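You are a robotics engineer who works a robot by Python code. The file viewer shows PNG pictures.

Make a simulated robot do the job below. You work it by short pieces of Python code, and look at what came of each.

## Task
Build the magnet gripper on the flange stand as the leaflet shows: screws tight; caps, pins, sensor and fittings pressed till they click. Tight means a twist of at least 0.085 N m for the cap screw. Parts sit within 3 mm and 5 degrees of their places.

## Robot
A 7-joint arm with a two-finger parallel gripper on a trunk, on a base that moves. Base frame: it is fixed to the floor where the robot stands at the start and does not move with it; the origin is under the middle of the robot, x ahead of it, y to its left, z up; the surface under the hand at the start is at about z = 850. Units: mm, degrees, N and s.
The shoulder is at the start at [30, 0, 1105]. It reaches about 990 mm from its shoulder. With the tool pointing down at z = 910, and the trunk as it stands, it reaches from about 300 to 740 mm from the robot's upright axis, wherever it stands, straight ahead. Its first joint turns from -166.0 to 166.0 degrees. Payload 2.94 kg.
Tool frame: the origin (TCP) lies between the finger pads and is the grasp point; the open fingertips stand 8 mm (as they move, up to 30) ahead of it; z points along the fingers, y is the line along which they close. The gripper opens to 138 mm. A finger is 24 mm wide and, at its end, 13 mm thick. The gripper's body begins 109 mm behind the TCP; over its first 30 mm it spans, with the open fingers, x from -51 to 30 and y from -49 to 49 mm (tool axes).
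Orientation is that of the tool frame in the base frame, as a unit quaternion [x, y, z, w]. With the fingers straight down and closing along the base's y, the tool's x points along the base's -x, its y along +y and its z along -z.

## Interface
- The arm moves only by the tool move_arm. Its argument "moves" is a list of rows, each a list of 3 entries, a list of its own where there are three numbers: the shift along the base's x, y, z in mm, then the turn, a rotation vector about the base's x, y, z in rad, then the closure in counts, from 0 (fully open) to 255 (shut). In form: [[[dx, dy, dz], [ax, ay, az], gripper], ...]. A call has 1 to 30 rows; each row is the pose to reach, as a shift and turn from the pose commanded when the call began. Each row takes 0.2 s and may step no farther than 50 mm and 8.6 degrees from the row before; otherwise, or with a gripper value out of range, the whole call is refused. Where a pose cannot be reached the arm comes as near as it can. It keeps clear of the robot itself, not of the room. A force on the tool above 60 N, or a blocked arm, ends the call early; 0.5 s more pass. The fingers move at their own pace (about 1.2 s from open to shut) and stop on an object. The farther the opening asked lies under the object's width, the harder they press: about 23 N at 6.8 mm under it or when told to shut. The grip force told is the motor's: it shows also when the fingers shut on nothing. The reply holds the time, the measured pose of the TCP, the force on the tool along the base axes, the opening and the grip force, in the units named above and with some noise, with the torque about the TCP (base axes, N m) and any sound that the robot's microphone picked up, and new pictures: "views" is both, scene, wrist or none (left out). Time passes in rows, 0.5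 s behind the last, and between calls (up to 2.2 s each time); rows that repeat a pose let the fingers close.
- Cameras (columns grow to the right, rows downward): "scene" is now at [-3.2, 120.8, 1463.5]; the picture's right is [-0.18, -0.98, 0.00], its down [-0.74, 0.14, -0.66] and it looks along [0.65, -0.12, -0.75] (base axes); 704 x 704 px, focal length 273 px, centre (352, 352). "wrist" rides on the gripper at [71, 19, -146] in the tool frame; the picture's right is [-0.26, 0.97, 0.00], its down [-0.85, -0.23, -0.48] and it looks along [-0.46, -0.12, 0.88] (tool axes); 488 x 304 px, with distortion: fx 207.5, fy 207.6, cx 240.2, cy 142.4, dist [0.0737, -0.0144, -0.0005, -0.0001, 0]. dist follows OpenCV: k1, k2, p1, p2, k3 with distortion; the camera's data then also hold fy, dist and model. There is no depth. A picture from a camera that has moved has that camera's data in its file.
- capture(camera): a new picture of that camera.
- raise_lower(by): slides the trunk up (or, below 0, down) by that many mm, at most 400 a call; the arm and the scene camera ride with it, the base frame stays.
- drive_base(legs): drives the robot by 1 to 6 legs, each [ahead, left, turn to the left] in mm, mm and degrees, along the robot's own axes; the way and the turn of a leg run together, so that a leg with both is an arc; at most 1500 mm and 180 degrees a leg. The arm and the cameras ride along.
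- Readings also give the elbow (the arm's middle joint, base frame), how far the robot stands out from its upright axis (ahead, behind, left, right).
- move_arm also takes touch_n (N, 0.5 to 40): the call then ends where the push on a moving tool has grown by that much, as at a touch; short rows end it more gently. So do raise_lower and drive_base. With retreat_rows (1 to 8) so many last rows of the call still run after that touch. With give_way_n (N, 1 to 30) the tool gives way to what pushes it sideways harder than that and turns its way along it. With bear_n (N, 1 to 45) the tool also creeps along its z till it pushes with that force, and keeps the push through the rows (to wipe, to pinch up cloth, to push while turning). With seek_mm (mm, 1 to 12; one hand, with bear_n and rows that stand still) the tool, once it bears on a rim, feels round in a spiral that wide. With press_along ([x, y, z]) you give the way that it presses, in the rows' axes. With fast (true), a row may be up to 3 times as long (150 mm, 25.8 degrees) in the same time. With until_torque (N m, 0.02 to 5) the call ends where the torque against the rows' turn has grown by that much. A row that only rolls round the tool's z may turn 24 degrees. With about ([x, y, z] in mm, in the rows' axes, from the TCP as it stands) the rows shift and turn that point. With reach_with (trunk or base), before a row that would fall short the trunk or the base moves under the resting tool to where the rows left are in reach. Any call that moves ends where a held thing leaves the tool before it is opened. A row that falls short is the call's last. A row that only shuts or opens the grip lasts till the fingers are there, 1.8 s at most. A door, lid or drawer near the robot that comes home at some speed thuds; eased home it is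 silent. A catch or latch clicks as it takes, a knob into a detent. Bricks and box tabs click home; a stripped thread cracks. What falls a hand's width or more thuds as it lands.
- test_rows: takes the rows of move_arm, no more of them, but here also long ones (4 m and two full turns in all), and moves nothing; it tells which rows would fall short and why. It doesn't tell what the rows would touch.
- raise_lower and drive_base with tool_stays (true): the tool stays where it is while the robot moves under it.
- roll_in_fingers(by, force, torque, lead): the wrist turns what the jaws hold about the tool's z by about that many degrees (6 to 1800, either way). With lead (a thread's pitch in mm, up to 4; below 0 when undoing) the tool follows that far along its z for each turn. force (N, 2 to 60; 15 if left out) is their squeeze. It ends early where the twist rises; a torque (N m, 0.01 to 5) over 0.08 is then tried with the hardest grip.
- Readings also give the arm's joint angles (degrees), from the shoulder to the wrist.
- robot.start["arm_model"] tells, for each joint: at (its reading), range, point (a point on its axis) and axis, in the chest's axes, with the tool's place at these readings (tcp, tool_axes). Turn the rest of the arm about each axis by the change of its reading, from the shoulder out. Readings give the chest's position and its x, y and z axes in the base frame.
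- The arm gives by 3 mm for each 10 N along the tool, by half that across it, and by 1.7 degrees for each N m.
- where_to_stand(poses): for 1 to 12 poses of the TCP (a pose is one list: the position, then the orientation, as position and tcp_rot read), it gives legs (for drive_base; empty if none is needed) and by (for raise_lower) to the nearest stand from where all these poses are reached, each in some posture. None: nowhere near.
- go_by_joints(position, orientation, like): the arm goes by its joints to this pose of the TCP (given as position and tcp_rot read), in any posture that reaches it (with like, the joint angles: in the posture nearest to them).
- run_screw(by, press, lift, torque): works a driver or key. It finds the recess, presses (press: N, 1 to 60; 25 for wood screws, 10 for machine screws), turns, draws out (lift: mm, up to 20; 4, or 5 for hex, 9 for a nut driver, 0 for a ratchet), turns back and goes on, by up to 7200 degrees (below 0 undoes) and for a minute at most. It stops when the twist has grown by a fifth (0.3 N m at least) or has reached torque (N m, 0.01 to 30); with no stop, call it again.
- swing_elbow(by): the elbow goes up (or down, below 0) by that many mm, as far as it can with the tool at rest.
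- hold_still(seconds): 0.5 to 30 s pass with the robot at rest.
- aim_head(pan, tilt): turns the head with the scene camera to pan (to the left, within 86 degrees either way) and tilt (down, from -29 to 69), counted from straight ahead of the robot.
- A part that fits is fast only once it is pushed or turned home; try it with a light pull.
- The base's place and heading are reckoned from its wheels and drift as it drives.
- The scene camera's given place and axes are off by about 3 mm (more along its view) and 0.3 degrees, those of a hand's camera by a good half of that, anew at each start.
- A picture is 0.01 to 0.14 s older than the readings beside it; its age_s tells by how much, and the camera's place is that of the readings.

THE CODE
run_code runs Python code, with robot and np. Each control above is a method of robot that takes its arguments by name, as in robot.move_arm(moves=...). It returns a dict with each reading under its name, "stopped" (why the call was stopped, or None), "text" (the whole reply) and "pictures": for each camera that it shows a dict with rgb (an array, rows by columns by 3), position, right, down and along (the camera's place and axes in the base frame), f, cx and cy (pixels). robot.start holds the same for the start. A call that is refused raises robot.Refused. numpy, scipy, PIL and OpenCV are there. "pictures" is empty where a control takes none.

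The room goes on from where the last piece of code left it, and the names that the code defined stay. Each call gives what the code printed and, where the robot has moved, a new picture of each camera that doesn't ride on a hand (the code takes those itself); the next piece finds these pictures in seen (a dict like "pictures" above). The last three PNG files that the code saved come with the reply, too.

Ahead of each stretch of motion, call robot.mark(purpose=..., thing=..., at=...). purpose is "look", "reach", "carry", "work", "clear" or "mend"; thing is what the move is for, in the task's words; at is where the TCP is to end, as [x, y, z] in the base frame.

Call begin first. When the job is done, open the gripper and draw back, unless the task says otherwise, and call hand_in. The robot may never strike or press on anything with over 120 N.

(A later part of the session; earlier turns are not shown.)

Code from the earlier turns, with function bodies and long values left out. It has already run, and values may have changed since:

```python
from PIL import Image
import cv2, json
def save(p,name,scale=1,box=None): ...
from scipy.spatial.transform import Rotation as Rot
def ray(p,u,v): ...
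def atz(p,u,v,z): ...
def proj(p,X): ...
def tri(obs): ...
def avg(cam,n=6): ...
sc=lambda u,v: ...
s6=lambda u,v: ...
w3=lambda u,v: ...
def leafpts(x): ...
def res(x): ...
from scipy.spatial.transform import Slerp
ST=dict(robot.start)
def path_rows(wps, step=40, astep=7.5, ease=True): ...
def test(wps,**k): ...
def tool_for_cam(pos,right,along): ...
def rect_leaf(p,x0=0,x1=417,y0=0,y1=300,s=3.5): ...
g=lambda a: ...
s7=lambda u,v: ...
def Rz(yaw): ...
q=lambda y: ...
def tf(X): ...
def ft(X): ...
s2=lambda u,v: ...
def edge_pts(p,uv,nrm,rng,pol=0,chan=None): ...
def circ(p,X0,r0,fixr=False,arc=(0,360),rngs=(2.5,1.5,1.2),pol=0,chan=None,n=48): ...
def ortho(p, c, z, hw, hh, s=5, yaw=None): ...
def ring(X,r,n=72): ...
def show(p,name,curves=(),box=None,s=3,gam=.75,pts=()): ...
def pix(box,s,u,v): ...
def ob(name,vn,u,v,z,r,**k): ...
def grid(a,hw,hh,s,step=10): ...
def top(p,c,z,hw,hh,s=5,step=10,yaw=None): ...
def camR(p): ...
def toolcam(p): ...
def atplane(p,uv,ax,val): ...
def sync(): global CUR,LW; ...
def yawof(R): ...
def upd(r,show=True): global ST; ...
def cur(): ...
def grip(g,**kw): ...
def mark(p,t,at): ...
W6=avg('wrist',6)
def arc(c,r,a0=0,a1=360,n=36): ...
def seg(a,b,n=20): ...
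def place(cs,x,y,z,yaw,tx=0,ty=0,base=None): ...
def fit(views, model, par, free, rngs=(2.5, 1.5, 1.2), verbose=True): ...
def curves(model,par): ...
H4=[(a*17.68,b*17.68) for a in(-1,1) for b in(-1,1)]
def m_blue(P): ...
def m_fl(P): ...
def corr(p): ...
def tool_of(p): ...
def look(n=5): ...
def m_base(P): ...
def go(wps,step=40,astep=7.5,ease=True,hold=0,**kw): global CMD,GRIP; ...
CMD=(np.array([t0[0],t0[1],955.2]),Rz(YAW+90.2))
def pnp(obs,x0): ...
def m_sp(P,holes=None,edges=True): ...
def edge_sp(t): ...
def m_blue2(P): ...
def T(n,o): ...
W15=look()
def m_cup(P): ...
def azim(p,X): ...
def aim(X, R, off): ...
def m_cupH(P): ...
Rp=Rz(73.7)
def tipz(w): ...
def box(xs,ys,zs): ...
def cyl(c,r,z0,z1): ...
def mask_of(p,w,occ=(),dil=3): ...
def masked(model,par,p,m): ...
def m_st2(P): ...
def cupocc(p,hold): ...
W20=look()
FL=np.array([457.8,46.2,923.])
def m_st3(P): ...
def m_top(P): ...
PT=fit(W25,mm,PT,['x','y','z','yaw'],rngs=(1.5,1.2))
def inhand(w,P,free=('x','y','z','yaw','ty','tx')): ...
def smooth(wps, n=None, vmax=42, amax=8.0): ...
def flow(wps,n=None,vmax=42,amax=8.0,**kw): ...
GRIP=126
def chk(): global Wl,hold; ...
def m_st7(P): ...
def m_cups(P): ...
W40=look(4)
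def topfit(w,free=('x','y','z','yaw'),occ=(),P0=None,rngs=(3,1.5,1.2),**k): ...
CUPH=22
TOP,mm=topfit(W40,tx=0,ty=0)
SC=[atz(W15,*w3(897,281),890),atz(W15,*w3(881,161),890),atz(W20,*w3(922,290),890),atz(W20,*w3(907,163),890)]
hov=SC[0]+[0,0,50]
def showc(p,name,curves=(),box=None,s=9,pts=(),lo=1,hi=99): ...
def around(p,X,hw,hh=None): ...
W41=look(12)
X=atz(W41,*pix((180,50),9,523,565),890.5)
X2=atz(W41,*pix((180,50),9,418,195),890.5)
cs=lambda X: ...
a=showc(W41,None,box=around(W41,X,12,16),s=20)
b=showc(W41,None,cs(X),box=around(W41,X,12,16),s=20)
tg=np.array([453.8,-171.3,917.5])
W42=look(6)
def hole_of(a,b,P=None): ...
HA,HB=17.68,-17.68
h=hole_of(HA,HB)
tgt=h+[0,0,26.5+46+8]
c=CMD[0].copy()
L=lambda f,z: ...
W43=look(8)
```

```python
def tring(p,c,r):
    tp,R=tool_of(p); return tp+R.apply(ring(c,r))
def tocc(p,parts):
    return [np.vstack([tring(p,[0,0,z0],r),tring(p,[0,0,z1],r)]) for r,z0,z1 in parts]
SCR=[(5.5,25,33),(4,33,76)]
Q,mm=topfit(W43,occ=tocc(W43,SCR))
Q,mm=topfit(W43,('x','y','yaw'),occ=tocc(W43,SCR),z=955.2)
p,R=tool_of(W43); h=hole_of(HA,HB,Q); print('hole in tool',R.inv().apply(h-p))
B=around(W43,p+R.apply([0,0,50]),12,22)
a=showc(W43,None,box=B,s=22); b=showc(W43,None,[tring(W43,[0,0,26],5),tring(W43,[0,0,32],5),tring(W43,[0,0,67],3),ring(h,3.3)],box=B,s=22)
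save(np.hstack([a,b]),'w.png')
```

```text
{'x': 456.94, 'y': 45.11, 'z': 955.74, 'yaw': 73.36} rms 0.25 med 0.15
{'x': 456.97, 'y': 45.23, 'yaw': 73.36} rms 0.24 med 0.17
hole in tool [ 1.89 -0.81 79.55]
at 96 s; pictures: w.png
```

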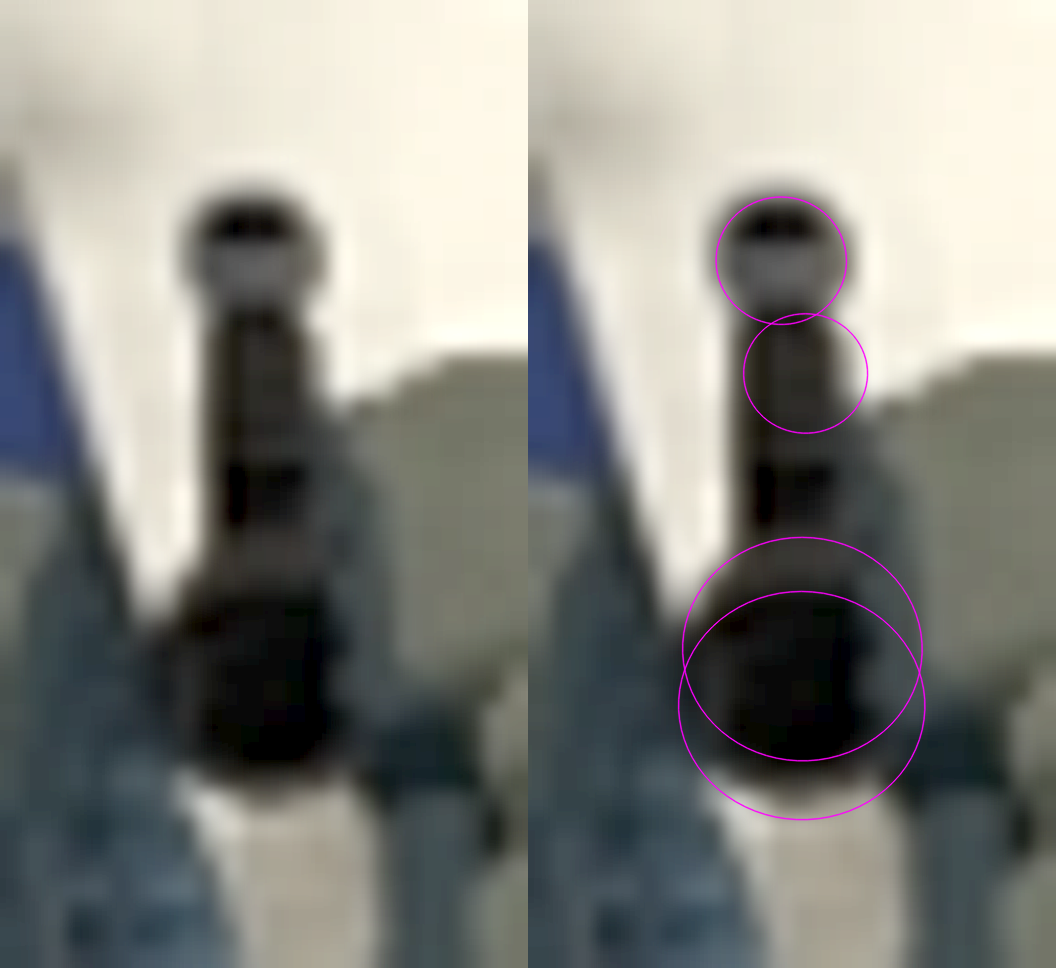

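```python
t0=CMD[0]+Rp.apply([0.5,-0.1,0]); t0[2]=0
r=go([(t0+[0,0,1026],),(t0+[0,0,983],)],touch_n=4,step=5)
W44=look(8)
Q,mm=topfit(W44,('x','y','yaw'),occ=tocc(W44,SCR),z=955.2)
p,R=tool_of(W44); h=hole_of(HA,HB,Q); print('hole in tool',R.inv().apply(h-p))
showc(W44,'w.png',box=(205,70,275,150),s=12)
```

```text
t 99.1 P [479.23  58.74 990.68] yaw 73.84 zaxis [-0.22  0.11] (read [480.2, 57.6, 990.7] ) F [-0.7, -0.9, -0.8] T [-0.02, 0.02, 0.0] w 9.7 23.3 J [8.7, 19.6, 19.2, 106.1, -7.5, 55.7, -60.1] stopped: stopped in row 11: the force on the tool changed by as much as was asked; the commanded pose now lies on the row's line, as far along as the tool got
   stopped in row 11 the force on the tool changed by as much as was asked; the commanded pose now lies on the row's line, as far along as the tool got
   err [-0.33  1.26  0.  ] [0.11 0.22 0.14]
{'x': 456.42, 'y': 46.07, 'yaw': 73.4} rms 0.32 med 0.20
hole in tool [ 1.01  0.42 35.48]
at 99 s; pictures: scene, w.png
```

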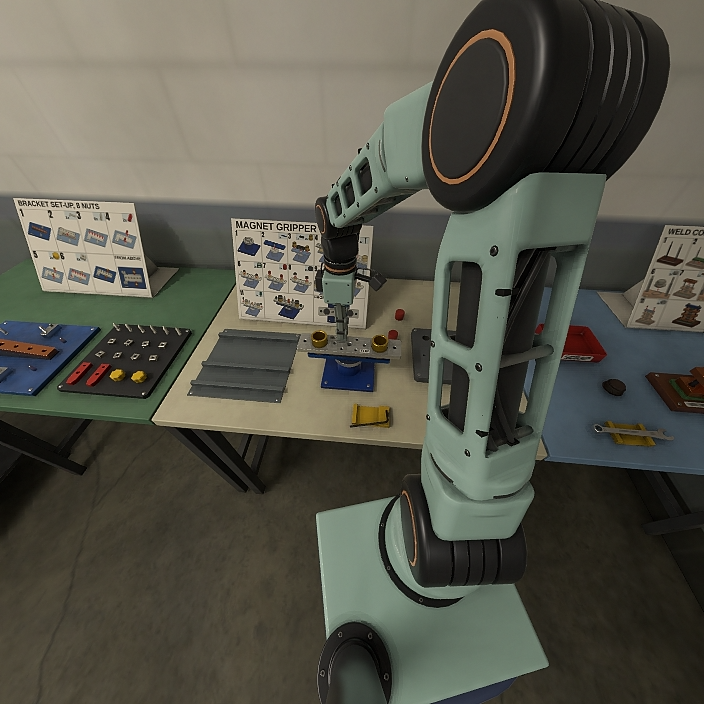

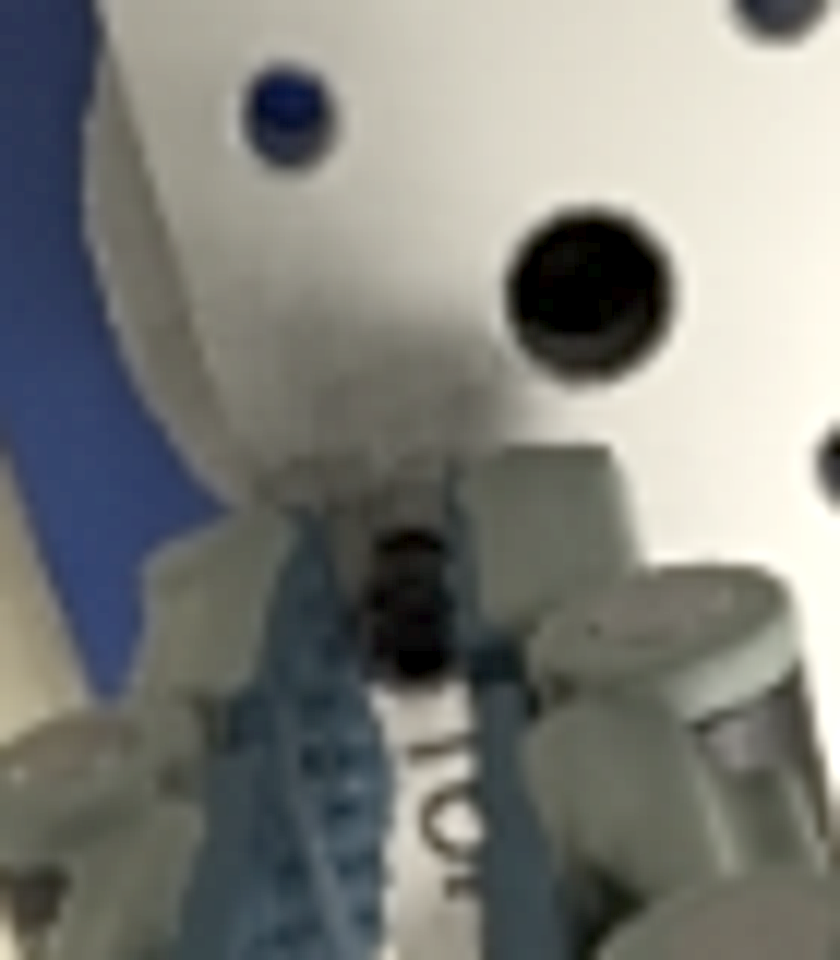

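```python
mark('work','cap screw',CMD[0]+[0,0,-3.5])
r=robot.roll_in_fingers(by=1800,force=20,torque=0.15,lead=1.0); upd(r); print(r['text'])
W45=look(8)
show(W45,'w.png',box=(170,50,310,170),s=8,gam=.8)
```

```text
t 164.0 P [478.6   57.29 986.85] yaw 162.60 zaxis [0.6  0.41] (read [480.2, 56.8, 985.8] ) F [0.6, 0.3, 0.4] T [0.02, -0.04, 0.01] w 16.0 0.1 J [-58.4, 35.5, -68.4, 107.5, 37.8, 63.0, 172.7] stopped: None
   mean force [0.07, -0.02, 0.19]
   fingers rolled 1350.0
   strokes 8
t: 164.0
position: [480.2, 56.8, 985.8]
tcp_rot: [0.988, -0.151, 0.005, -0.004]
force: [0.6, 0.3, 0.4]
mean force: [0.07, -0.02, 0.19]
wrist_torque: [0.02, -0.04, 0.01]
width: 16.0
grip_force: 0.1
joint angles: [-58.4, 35.5, -68.4, 107.5, 37.8, 63.0, 172.7]
elbow: [173.0, 169.0, 1390.5]
trunk travel left (down, up): [-325.0, 129.0]
robot x, y, heading: [1.0, 1.5, 0.0]
stands out: [565.0, 283.0, 283.0, 283.0]
chest position: [0.2, 0.8, 1104.8]
chest axes: [[1.0, 0.0, 0.0], [0.0, 1.0, 0.0], [0.0, 0.0, 1.0]]
head pan, tilt: [-10.4, 48.9]
fingers rolled: 1350.0
strokes: 8
at 164 s; pictures: scene, w.png
```

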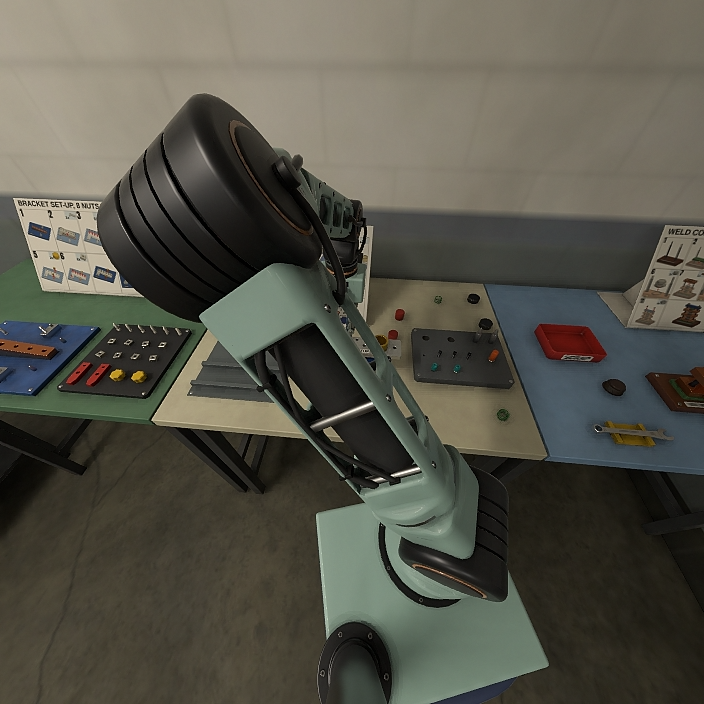

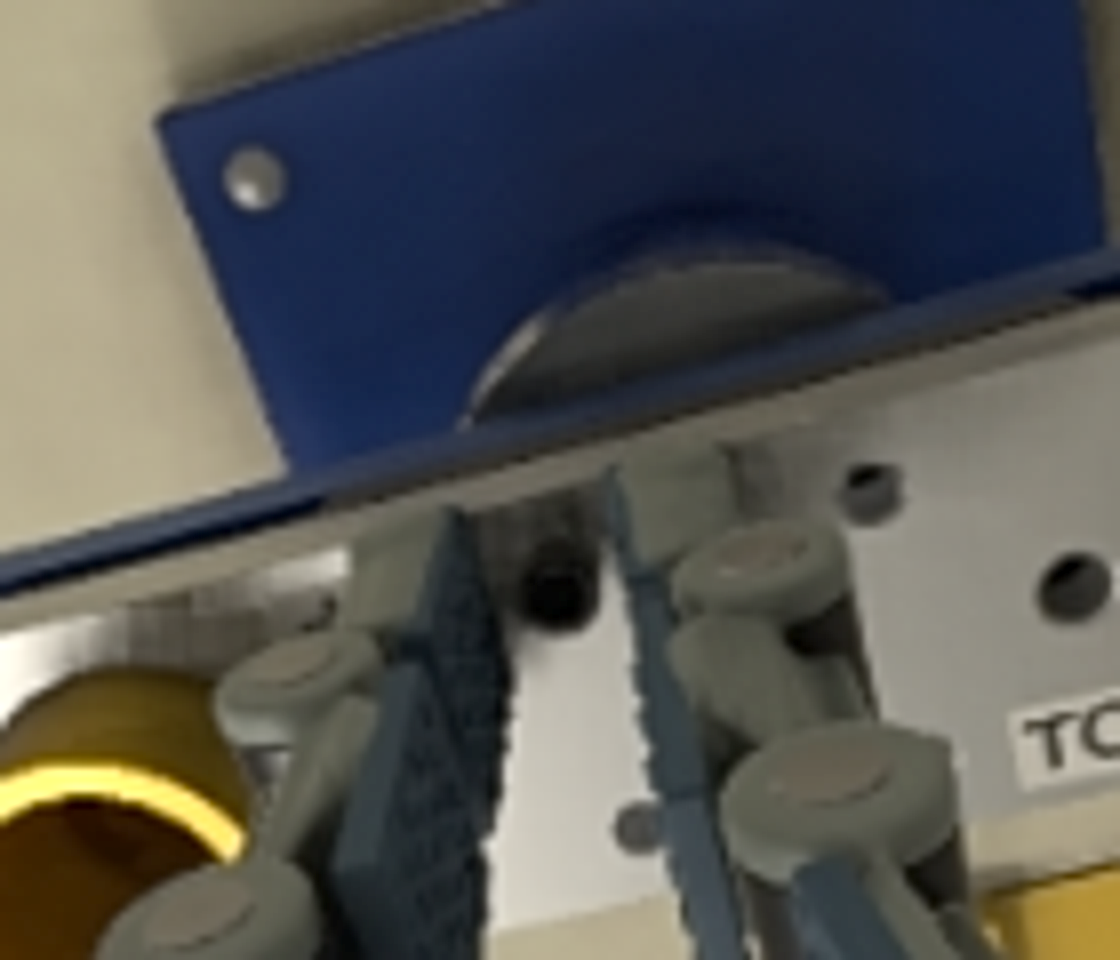

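```python
CMD=(CUR[0].copy(),Rz(yawof(CUR[1])))
Q,mm=topfit(W45,('x','y','z','yaw'),occ=tocc(W45,[(6,24,33)]))
h=hole_of(HA,HB,Q); p,R=tool_of(W45); print(R.inv().apply(h-p))
B=around(W45,h,16,16)
a=showc(W45,None,box=B,s=20,hi=80); b=showc(W45,None,[ring(h,5),ring(h+[0,0,6],5)],box=B,s=20,hi=80)
save(np.hstack([a,b]),'w.png')
show(W45,'w0.png',curves(mm,Q))
```

```text
{'x': 455.08, 'y': 45.41, 'z': 954.86, 'yaw': 73.28} rms 0.25 med 0.15
[-1.67  0.8  31.97]
at 164 s; pictures: w.png, w0.png
```

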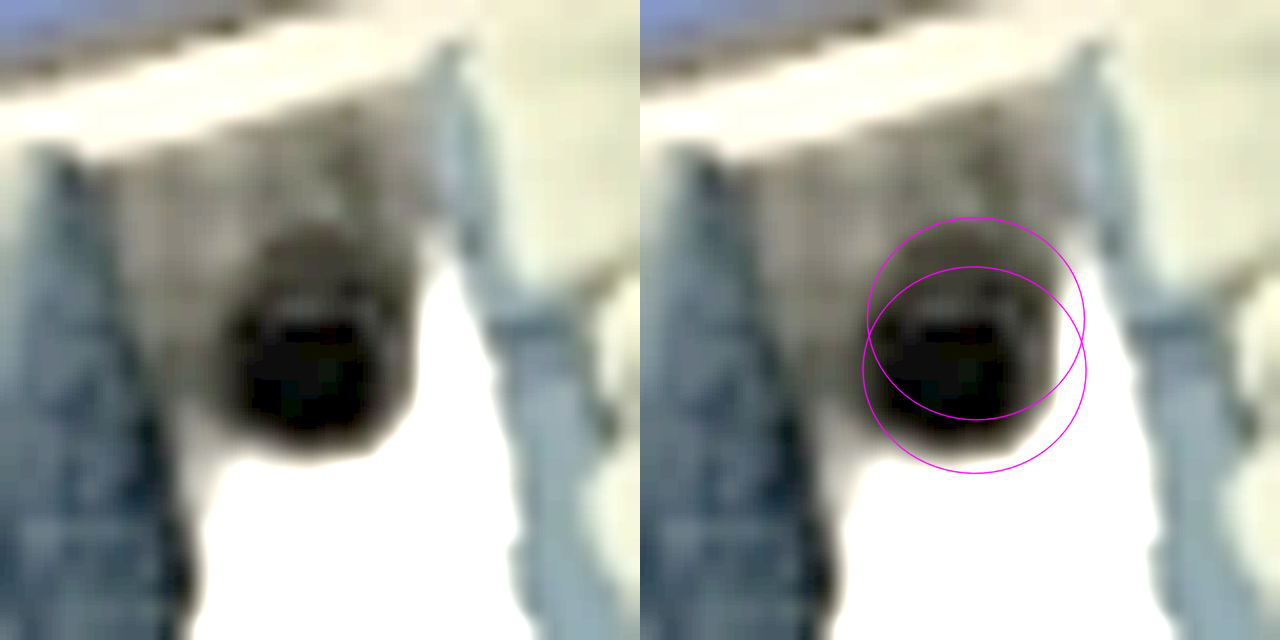

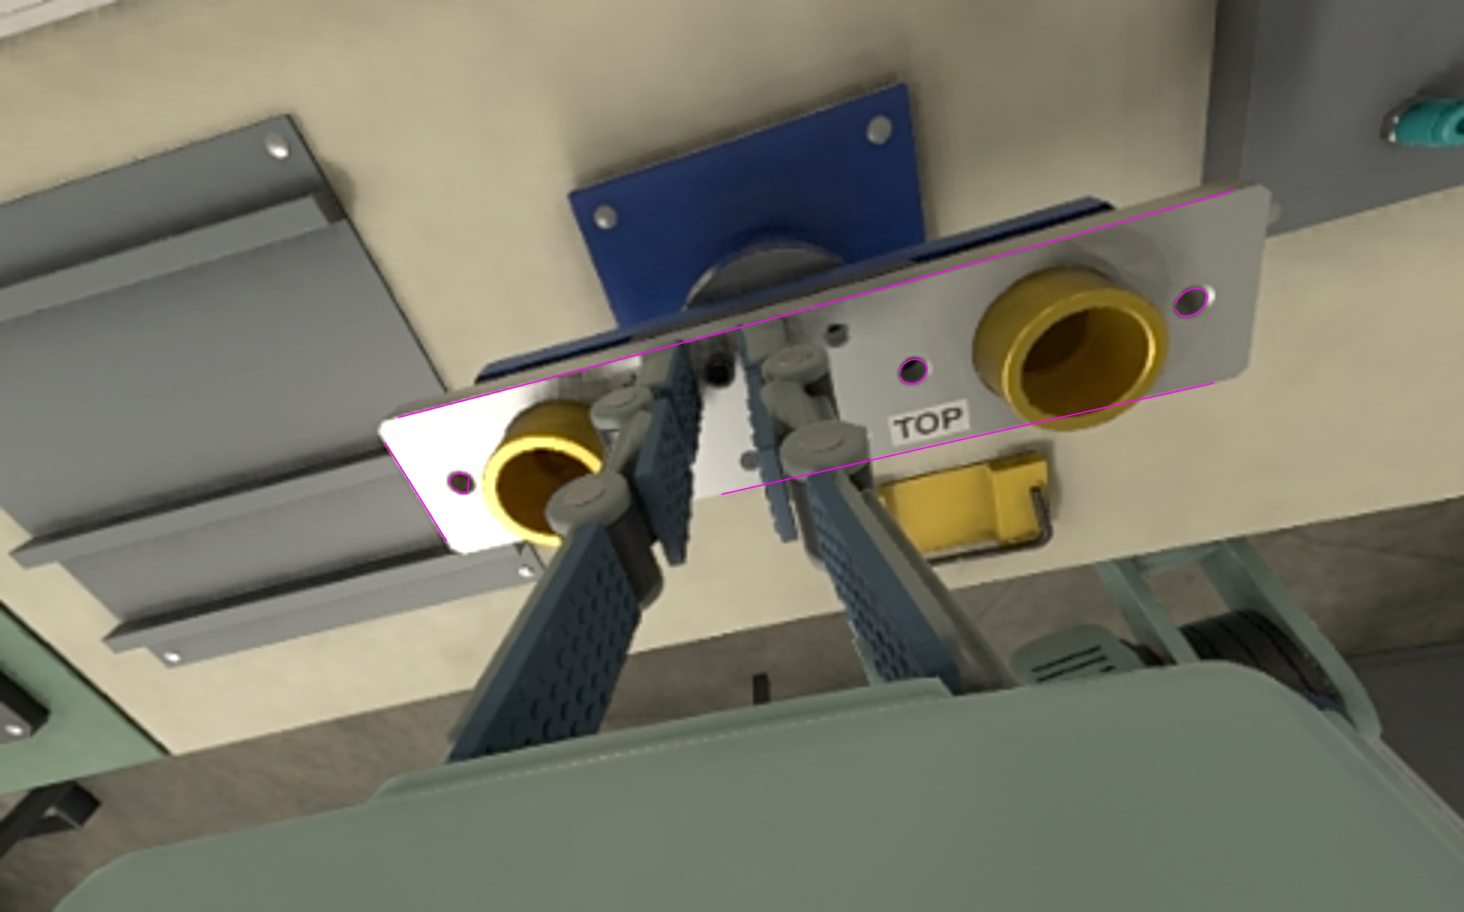

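```python
def spin(deg,g=None,shift=(0,0,0),rate=23.5,**kw):
    # roll about the vertical tool axis; deg>0 = anticlockwise seen from above
    global CMD,GRIP
    g=GRIP if g is None else g; n=int(np.ceil(abs(deg)/rate))
    rows=[[[float(s)*(i+1)/n for s in shift],[0,0,float(np.radians(deg*(i+1)/n))],g] for i in range(n)]
    r=robot.move_arm(moves=rows,views='none',**kw); GRIP=g; upd(r)
    if r['stopped']: CMD=(CMD[0]+np.array(shift)*abs(((yawof(CUR[1])-yawof(CMD[1]))*np.sign(deg))%360/deg),Rz(yawof(CUR[1])))
    else: CMD=(CMD[0]+np.array(shift),Rz(yawof(CMD[1])+deg))
    return r
GRIP=224
print(robot.test_rows(moves=[[[0,0,0],[0,0,float(np.radians(22.5*(i+1)))],224] for i in range(12)])['text'])
spin(270,224,shift=(-.3,.3,0))
r=robot.roll_in_fingers(by=180,force=20,torque=0.15,lead=0.4); upd(r); print(r['text'])
```

```text
every row is in reach
t 166.9 P [479.19  57.65 986.83] yaw 72.79 zaxis [ 0.41 -0.71] (read [478.0, 57.3, 986.9] ) F [0.3, -0.3, -0.6] T [-0.02, 0.02, -0.04] w 16.0 0.0 J [-17.6, 18.9, -12.0, 107.2, 4.0, 54.1, -69.0] stopped: None
t 174.3 P [478.87  58.26 986.83] yaw -107.25 zaxis [ 0.22 -0.44] (read [479.1, 57.5, 987.1] ) F [0.3, -0.4, 0.1] T [0.02, 0.01, -0.03] w 14.8 0.0 J [-35.7, 21.8, -34.2, 106.9, 14.1, 55.4, 102.6] stopped: None
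   mean force [0.13, -0.16, 0.22]
   fingers rolled 180.0
   strokes 2
t: 174.3
position: [479.1, 57.5, 987.1]
tcp_rot: [0.806, 0.592, 0.0, 0.004]
force: [0.3, -0.4, 0.1]
mean force: [0.13, -0.16, 0.22]
wrist_torque: [0.02, 0.01, -0.03]
width: 14.8
grip_force: 0.0
joint angles: [-35.7, 21.8, -34.2, 106.9, 14.1, 55.4, 102.6]
elbow: [172.4, 77.9, 1428.1]
trunk travel left (down, up): [-325.0, 129.0]
robot x, y, heading: [1.0, 1.5, 0.0]
stands out: [541.0, 283.0, 283.0, 283.0]
chest position: [0.2, 0.8, 1105.4]
chest axes: [[1.0, 0.0, 0.0], [0.0, 1.0, 0.0], [0.0, 0.0, 1.0]]
head pan, tilt: [-10.4, 48.9]
fingers rolled: 180.0
strokes: 2
at 174 s; pictures: scene
```

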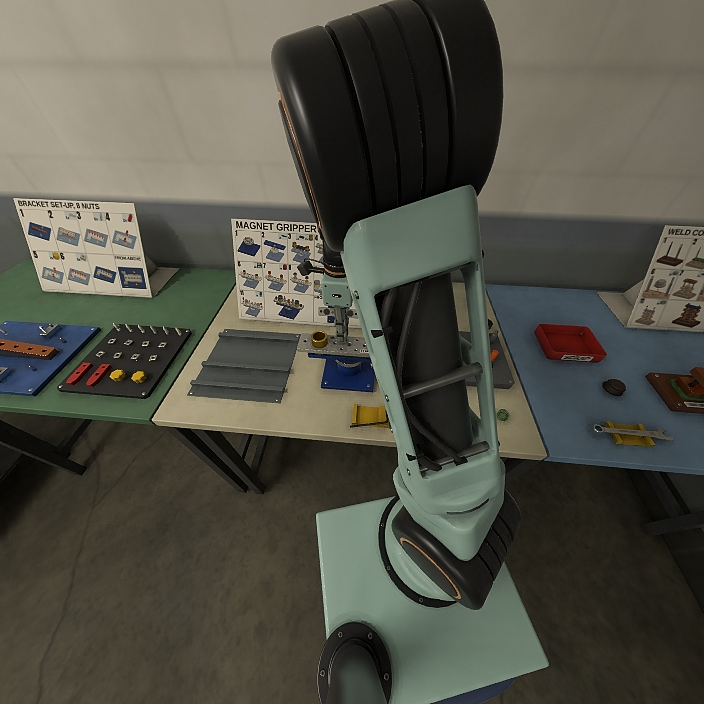

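```python
CMD=(np.array([CMD[0][0],CMD[0][1],986.65]),Rz(yawof(CUR[1])))
W46=look(10)
def headcheck(w,a,b,name='w.png',hs=(6,)):
    Q,mm=topfit(w,('x','y','z','yaw'),occ=tocc(w,[(6,24,33)]))
    h=hole_of(a,b,Q); p,R=tool_of(w); print('hole in tool',R.inv().apply(h-p))
    B=around(w,h,14,14)
    a=showc(w,None,box=B,s=20,hi=95); b=showc(w,None,[ring(h,4.8)]+[ring(h+[0,0,k],4.8) for k in hs],box=B,s=20,hi=95)
    if name: save(np.hstack([a,b]),name)
    return Q,mm
Q,mm=headcheck(W46,HA,HB)
show(W46,'w0.png',curves(mm,Q),box=(130,0,340,240),s=4)
```

```text
{'x': 456.62, 'y': 44.53, 'z': 958.26, 'yaw': 72.65} rms 0.43 med 0.28
hole in tool [-1.89  0.36 28.59]
at 174 s; pictures: w.png, w0.png
```

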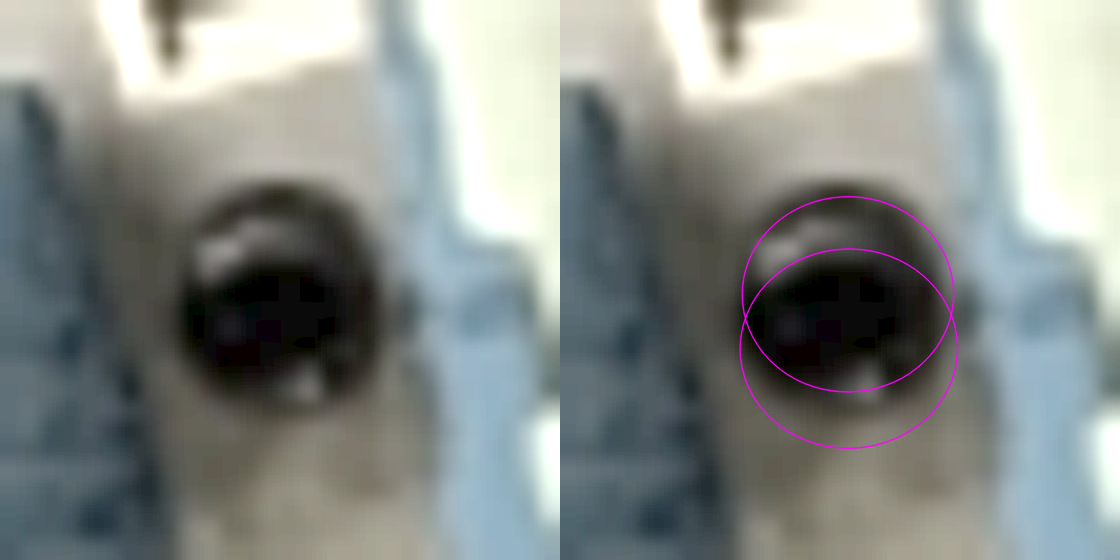

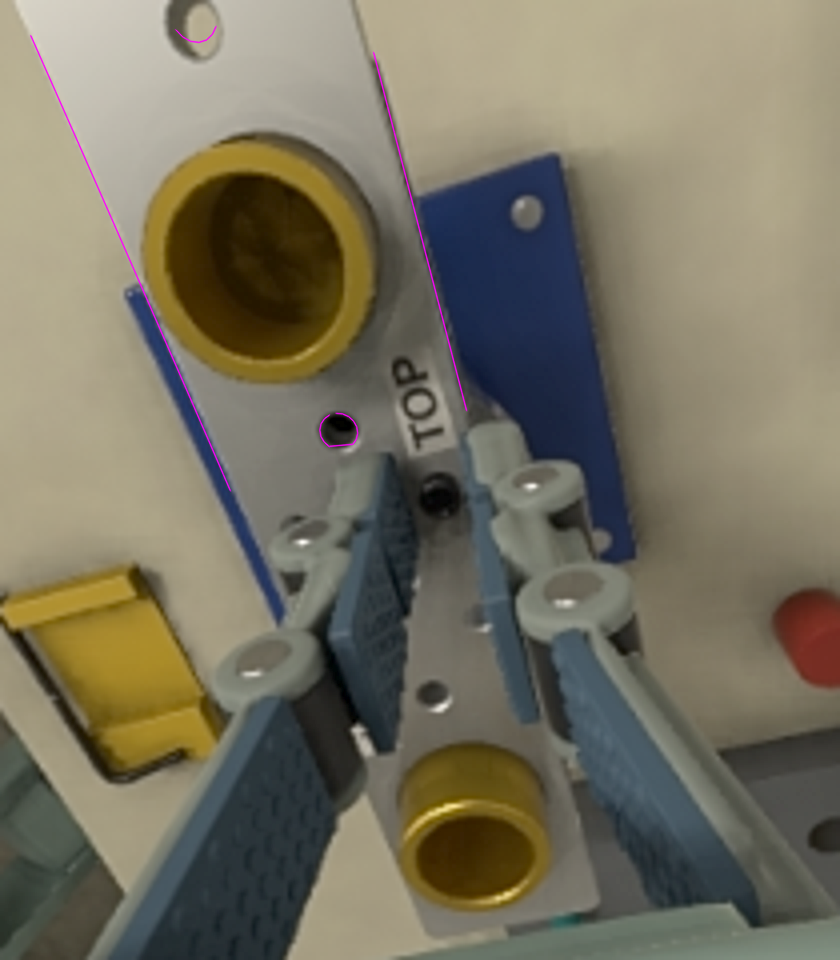

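```python
grip(255)
print(ST['wrist_torque'])
r=spin(-48,255,rate=6,until_torque=0.12)
for i in range(2):
    r=robot.hold_still(seconds=0.5); print(r['wrist_torque'],r['mean force'],r['tcp_rot'])
print(r['text'])
```

```text
t 175.1 P [478.78  58.34 986.74] yaw -107.25 zaxis [ 0.23 -0.45] (read [479.1, 57.5, 987.0] ) F [-0.7, -0.1, -0.4] T [0.03, -0.01, -0.01] w 8.7 22.8 J [-35.7, 21.8, -34.2, 106.9, 14.1, 55.3, 102.6] stopped: None
   mean force [0.18, -0.17, -0.03]
   err [0.48 0.75 0.09] [-0.45 -0.23 -0.  ]
[0.03, -0.01, -0.01]
t 177.1 P [480.85  57.64 986.63] yaw -155.40 zaxis [ 0.16 -0.57] (read [480.3, 58.1, 986.4] ) F [1.5, -1.1, -0.1] T [0.01, 0.0, 0.01] w 8.7 23.6 J [-43.1, 24.3, -43.9, 106.7, 19.3, 56.7, 146.4] stopped: None
[0.02, -0.09, 0.01] [2.37, -1.48, -0.34] [0.977, 0.213, 0.0, 0.005]
[-0.01, -0.04, 0.03] [2.33, -0.93, -0.15] [0.977, 0.213, 0.0, 0.005]
t: 178.1
position: [480.3, 58.1, 986.4]
tcp_rot: [0.977, 0.213, 0.0, 0.005]
force: [3.2, -1.1, -0.2]
mean force: [2.33, -0.93, -0.15]
wrist_torque: [-0.01, -0.04, 0.03]
width: 8.7
grip_force: 22.5
joint angles: [-43.1, 24.3, -44.0, 106.7, 19.3, 56.6, 146.4]
elbow: [173.6, 99.7, 1423.0]
trunk travel left (down, up): [-325.0, 129.0]
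robot x, y, heading: [1.0, 1.5, 0.0]
stands out: [576.0, 283.0, 283.0, 283.0]
chest position: [0.5, 0.7, 1105.4]
chest axes: [[1.0, 0.0, -0.0003], [0.0, 1.0, 0.0001], [0.0003, -0.0001, 1.0]]
head pan, tilt: [-10.4, 48.9]
at 178 s; pictures: scene
```

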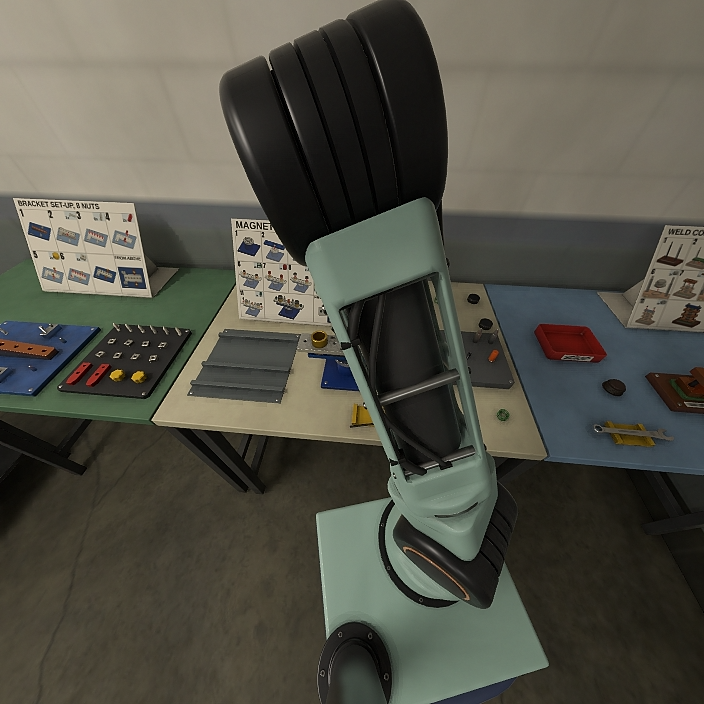

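```python
def rollrows(deg,g,shift=(0,0,0),pre=1,rate=23.6):
    n=int(np.ceil(abs(deg)/rate))
    return [[[0,0,0],[0,0,0],g]]*pre+[[[float(s)*(i+1)/n for s in shift],[0,0,float(np.radians(deg*(i+1)/n))],g] for i in range(n)]
YW=-155.3
def turn(deg,g,shift=(0,0,0),pre=1,rate=23.6,quiet=True,**kw):
    global CMD,GRIP,YW
    r=robot.move_arm(moves=rollrows(deg,g,shift,pre,rate),views='none',**kw); GRIP=g; upd(r,False)
    y=yawof(CUR[1]); done=deg
    if r['stopped']:
        done=((y-YW)*np.sign(deg)+20)%360-20; done*=np.sign(deg)
    YW+=done; CMD=(CMD[0]+np.array(shift)*done/deg,Rz(YW))
    print('t',r['t'],'turned %.0f'%done,'yaw %.1f'%y,'P',CUR[0],'F',r['force'],'T',r['wrist_torque'],'w',r['width'],'J',r['joint angles'][0],r['joint angles'][6],r['stopped'],{k:r[k] for k in r if 'sound' in k or 'hear' in k})
    return r
OPEN=226
for i in range(3):
    turn(115-YW,OPEN)
    r=turn(-235,255,until_torque=0.1)
    if r['stopped'] or abs(r['wrist_torque'][2])>.07: break
```

```text
t 181.6 turned 270 yaw 115.4 P [479.96  57.65 986.81] F [0.0, 0.1, -0.4] T [0.0, -0.03, -0.01] w 15.8 J 0.5 -104.8 None {}
t 184.5 turned -235 yaw -119.9 P [480.27  58.29 985.56] F [1.1, -1.2, 0.5] T [-0.03, 0.0, -0.02] w 8.8 J -35.0 116.1 None {}
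t 187.4 turned 235 yaw 115.3 P [480.07  57.81 987.01] F [-0.8, -0.3, 0.1] T [0.02, -0.01, -0.02] w 16.3 J 0.6 -105.2 None {}
t 188.8 turned -26 yaw 89.0 P [479.03  59.14 986.6 ] F [-0.6, 1.4, -0.4] T [0.04, 0.03, 0.01] w 8.8 J -2.6 -80.4 stopped in row 4: the torque grew by the amount asked; the commanded pose is now the measured one {}
at 189 s; pictures: scene
```

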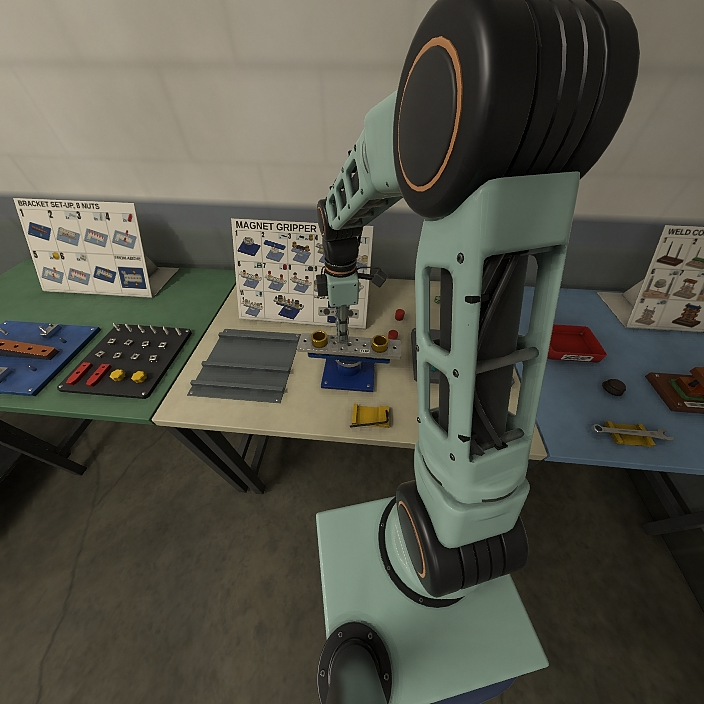

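```python
r=turn(-24,255,pre=0,rate=4,until_torque=0.25)
for i in range(2):
    r=robot.hold_still(seconds=0.5); print(r['wrist_torque'],r['mean force'],r['tcp_rot'],r['width'])
```

```text
t 190.7 turned -24 yaw 64.8 P [479.38  58.15 987.29] F [-0.5, -0.3, -0.4] T [-0.02, -0.02, 0.06] w 9.9 J -6.0 -57.6 None {}
[-0.04, 0.04, 0.03] [0.42, 0.31, -0.2] [-0.536, 0.844, 0.002, 0.003] 9.9
[0.02, 0.0, 0.03] [0.4, 0.16, 0.06] [-0.536, 0.844, 0.002, 0.003] 9.9
at 192 s; pictures: scene
```

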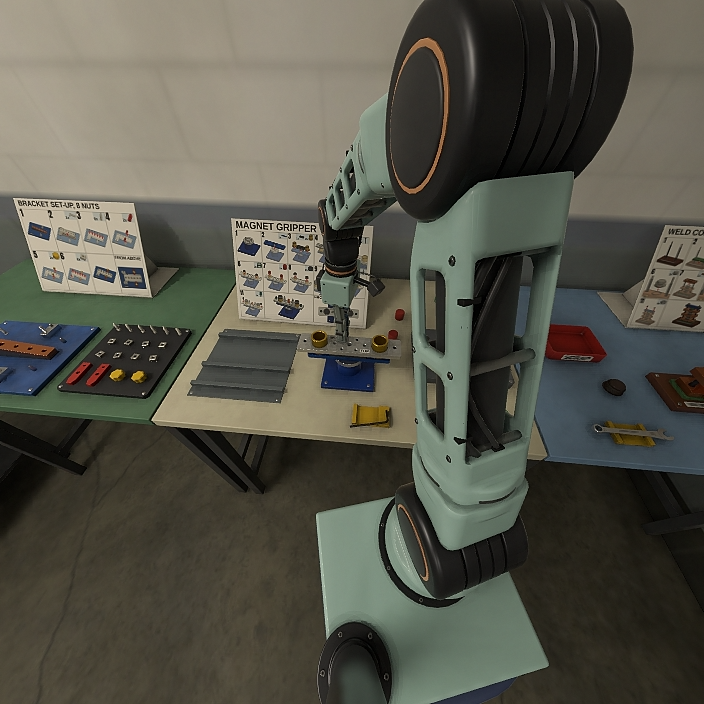

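```python
r=robot.roll_in_fingers(by=120,force=60,torque=0.11,lead=0.2); upd(r); print(r['text'][-400:])
```

```text
t 204.7 P [480.45  57.39 986.17] yaw 26.78 zaxis [0.12 0.06] (read [479.9, 57.1, 986.2] ) F [0.4, -0.6, 0.6] T [0.01, -0.02, 0.02] w 16.3 0.1 J [-10.6, 18.8, -4.2, 106.9, 1.9, 54.2, -21.3] stopped: the twist at the wrist rose to the torque asked for
   mean force [0.19, -0.1, 0.11]
   fingers rolled 60.0
   strokes 2
 106.9, 1.9, 54.2, -21.3]
elbow: [177.1, 23.8, 1433.9]
trunk travel left (down, up): [-325.0, 129.0]
robot x, y, heading: [1.0, 1.5, 0.0]
stands out: [532.0, 283.0, 283.0, 283.0]
chest position: [0.2, 0.8, 1104.9]
chest axes: [[1.0, 0.0, 0.0], [0.0, 1.0, 0.0], [0.0, 0.0, 1.0]]
head pan, tilt: [-10.4, 48.9]
fingers rolled: 60.0
strokes: 2
stopped: the twist at the wrist rose to the torque asked for
at 205 s; pictures: scene
```

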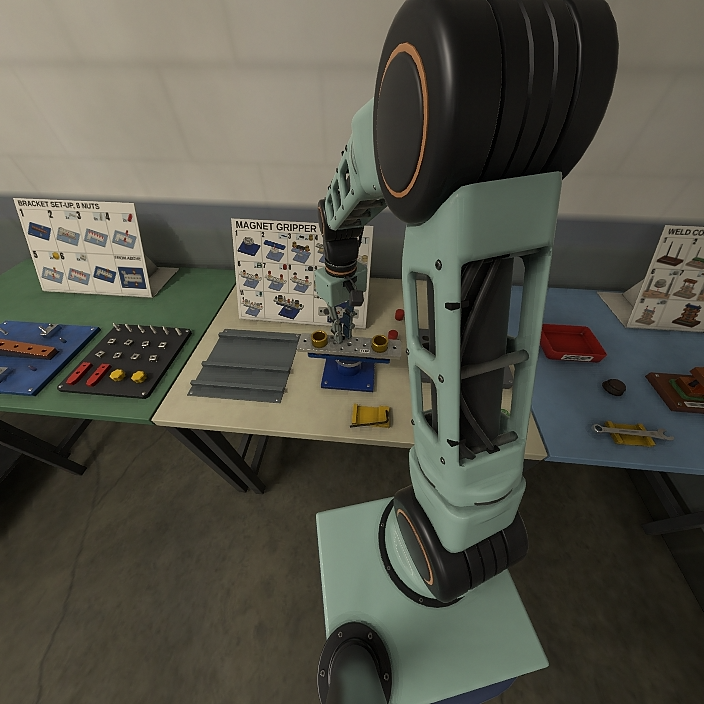

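```python
CMD=(np.array([479.6,57.6,986.4]),Rz(yawof(CUR[1]))); GRIP=226
def to_tray(X,hz=50,g=205,R=None,zc=1018):
    R=R or Rp; c=CMD[0].copy(); hov=np.array(X)+[0,0,hz]; L=lambda f,z:np.r_[(c+(hov-c)*f)[:2],z]; sl=Slerp([0,1],Rot.concatenate([CMD[1],R]))
    return flow([(L(0,c[2]+(zc-c[2])*.55),),(L(.12,zc),sl(.15),g),(L(.58,zc-2),sl(.7),g),(L(.95,hov[2]+35),R,g),(hov,R,g)])
mark('clear','cap screw',CMD[0]+[0,0,30])
mark('reach','cap screw',[442.3,-209.3,917.5])
to_tray([442.3,-209.3,891],hz=46)
W47=look(10)
X=np.array([442.3,-209.3,891])
cs=lambda X:[ring(X,4.6),ring(X-[0,0,22],3.5)]
B=around(W47,X,14,18)
save(np.hstack([showc(W47,None,box=B,s=20),showc(W47,None,cs(X),box=B,s=20)]),'w.png'); print(B)
```

```text
t 207.3 P [ 442.68 -210.65  937.73] yaw 73.73 zaxis [-0.21  0.07] (read [441.6, -211.1, 937.4] ) F [1.0, 0.1, -1.0] T [-0.01, 0.0, 0.0] w 26.7 0.0 J [22.1, 24.8, -6.2, 107.2, 3.5, 48.5, -103.8] stopped: None
   err [ 0.38 -1.35  0.73] [0.07 0.21 0.03]
(np.int64(226), np.int64(97), np.int64(254), np.int64(133))
at 207 s; pictures: scene, w.png
```

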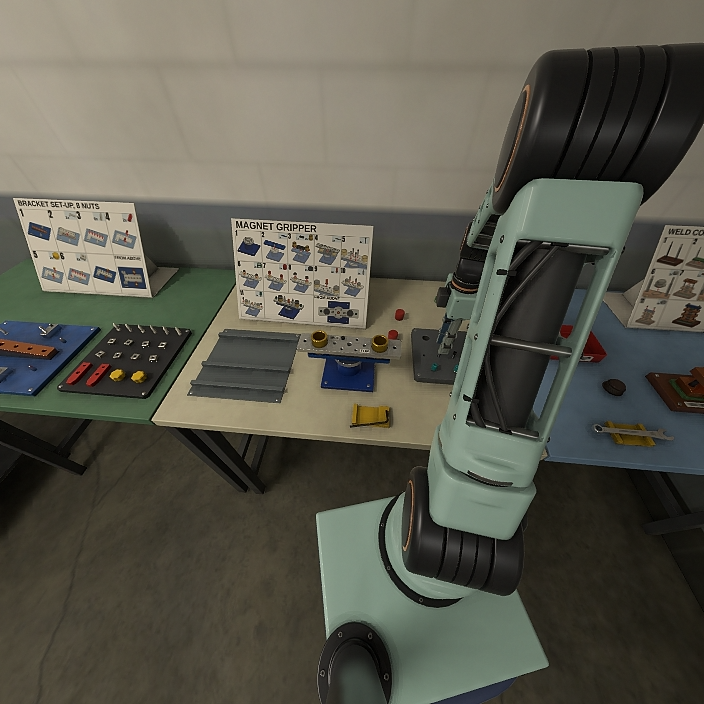

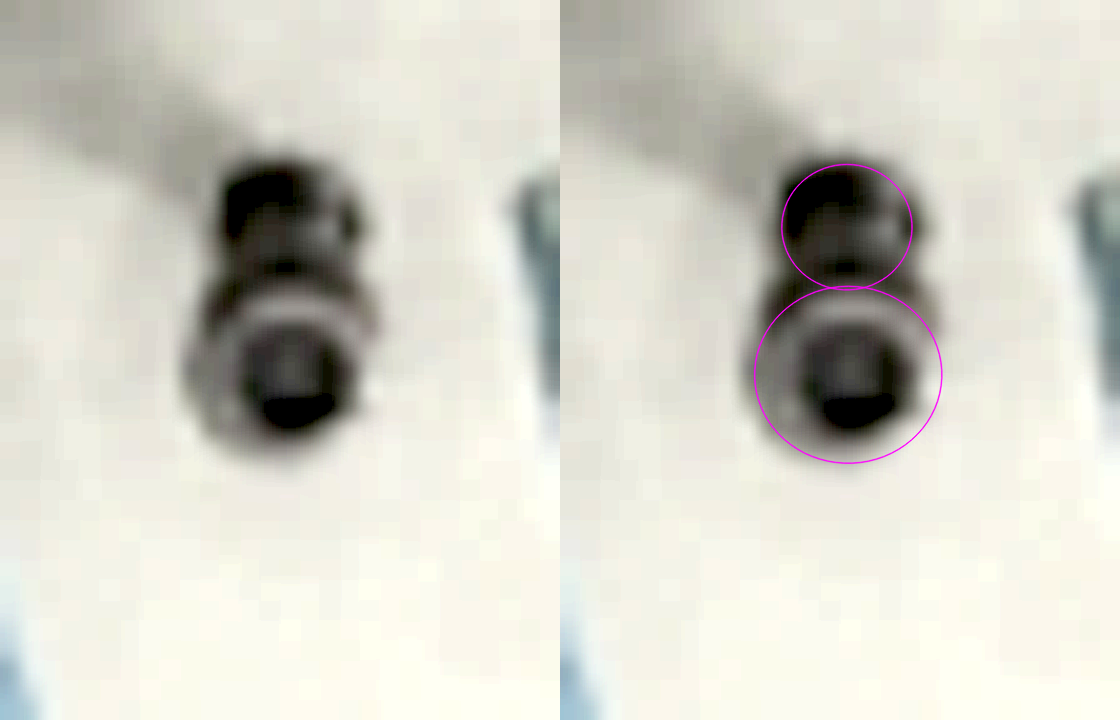

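```python
def screw_fetch(X,a,b):
    global Wl,HA,HB
    HA,HB=a,b
    flow([([X[0],X[1],917.3],)],n=4)
    grip(255); assert 7<ST['width']<11
    h=hole_of(a,b); tgt=h+[0,0,76]
    mark('carry','cap screw',h+[0,0,35])
    c=CMD[0].copy(); L=lambda f,z:np.r_[(c+(tgt-c)*f)[:2],z]
    flow([(L(0,945),),(L(.03,985),),(L(.25,1046),),(L(.55,1055),),(L(.88,1048),),(tgt,Rp)],vmax=32)
    assert ST['width']>7
    Wl=look(8); return screw_view(Wl)
def m_top(P):
    cs=[arc((0,0,0),P['r0'],n=24)]+[arc((s*P['L'],0,0),P['rc'],n=48) for s in(-1,1) if P.get('cups',1)]
    cs+=[arc((s*P['Lp'],0,0),P['rp'],n=18) for s in(-1,1)]+[arc((s*P['Lf'],0,0),P['rf'],n=18) for s in(-1,1)]
    cs+=[arc((a,b,0),P['rs'],n=14) for a,b in H4 if (a,b) not in DONE]
    cs+=[seg((-124,-P['w'],-.3),(124,-P['w'],-.3),60),seg((124,P['w'],-.3),(-124,P['w'],-.3),60),seg((P['E'],-22,-.3),(P['E'],22,-.3))]
    return place(cs,P['x'],P['y'],P['z'],P['yaw'],P['tx'],P['ty'])
DONE=[(17.68,-17.68)]
TOP=dict(TOP,x=457.2,y=45.7,z=955.2,yaw=73.35)
def screw_view(w):
    Q,mm=topfit(w,('x','y','yaw'),occ=tocc(w,SCR))
    p,R=tool_of(w); h=hole_of(HA,HB,Q); ht=R.inv().apply(h-p); print('hole in tool',ht,'hole',h)
    B=around(w,p+R.apply([0,0,50]),12,22)
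    a=showc(w,None,box=B,s=22); b=showc(w,None,[tring(w,[0,0,26],4.6),tring(w,[0,0,66],2.5),ring(h,3.3)],box=B,s=22)
    save(np.hstack([a,b]),'w.png'); return ht
ht=screw_fetch([442.3,-209.3],-17.68,17.68)
```

```text
t 208.4 P [ 443.42 -210.11  918.02] yaw 73.70 zaxis [-0.21  0.05] (read [442.3, -210.3, 917.0] ) F [0.3, -0.3, 0.0] T [0.03, 0.02, 0.03] w 27.1 0.0 J [22.2, 26.7, -5.9, 108.1, 3.7, 45.6, -103.8] stopped: None
   err [ 1.12 -0.81  0.72] [ 0.05  0.21 -0.  ]
t 209.2 P [ 443.53 -209.8   917.92] yaw 73.70 zaxis [-0.21  0.06] (read [442.3, -210.0, 916.9] ) F [-0.7, 0.6, 0.1] T [-0.05, -0.02, -0.02] w 10.5 23.0 J [22.2, 26.7, -5.9, 108.1, 3.7, 45.6, -103.8] stopped: None
   mean force [-0.05, 0.15, -0.22]
   err [ 1.23 -0.5   0.62] [0.06 0.21 0.  ]
t 212.4 P [ 436.42   32.08 1031.4 ] yaw 73.69 zaxis [0.02 0.17] (read [435.4, 32.0, 1031.1] ) F [0.3, 0.8, 0.5] T [0.02, -0.02, 0.01] w 10.5 23.5 J [0.7, 9.0, 5.6, 112.2, -0.7, 58.8, -68.5] stopped: None
   err [ 1.22 -1.75  0.2 ] [ 0.17 -0.02 -0.01]
{'x': 458.17, 'y': 44.18, 'yaw': 73.31} rms 0.30 med 0.26
hole in tool [ 0.06  0.29 76.2 ] hole [436.15  32.33 955.2 ]
at 212 s; pictures: scene, w.png
```

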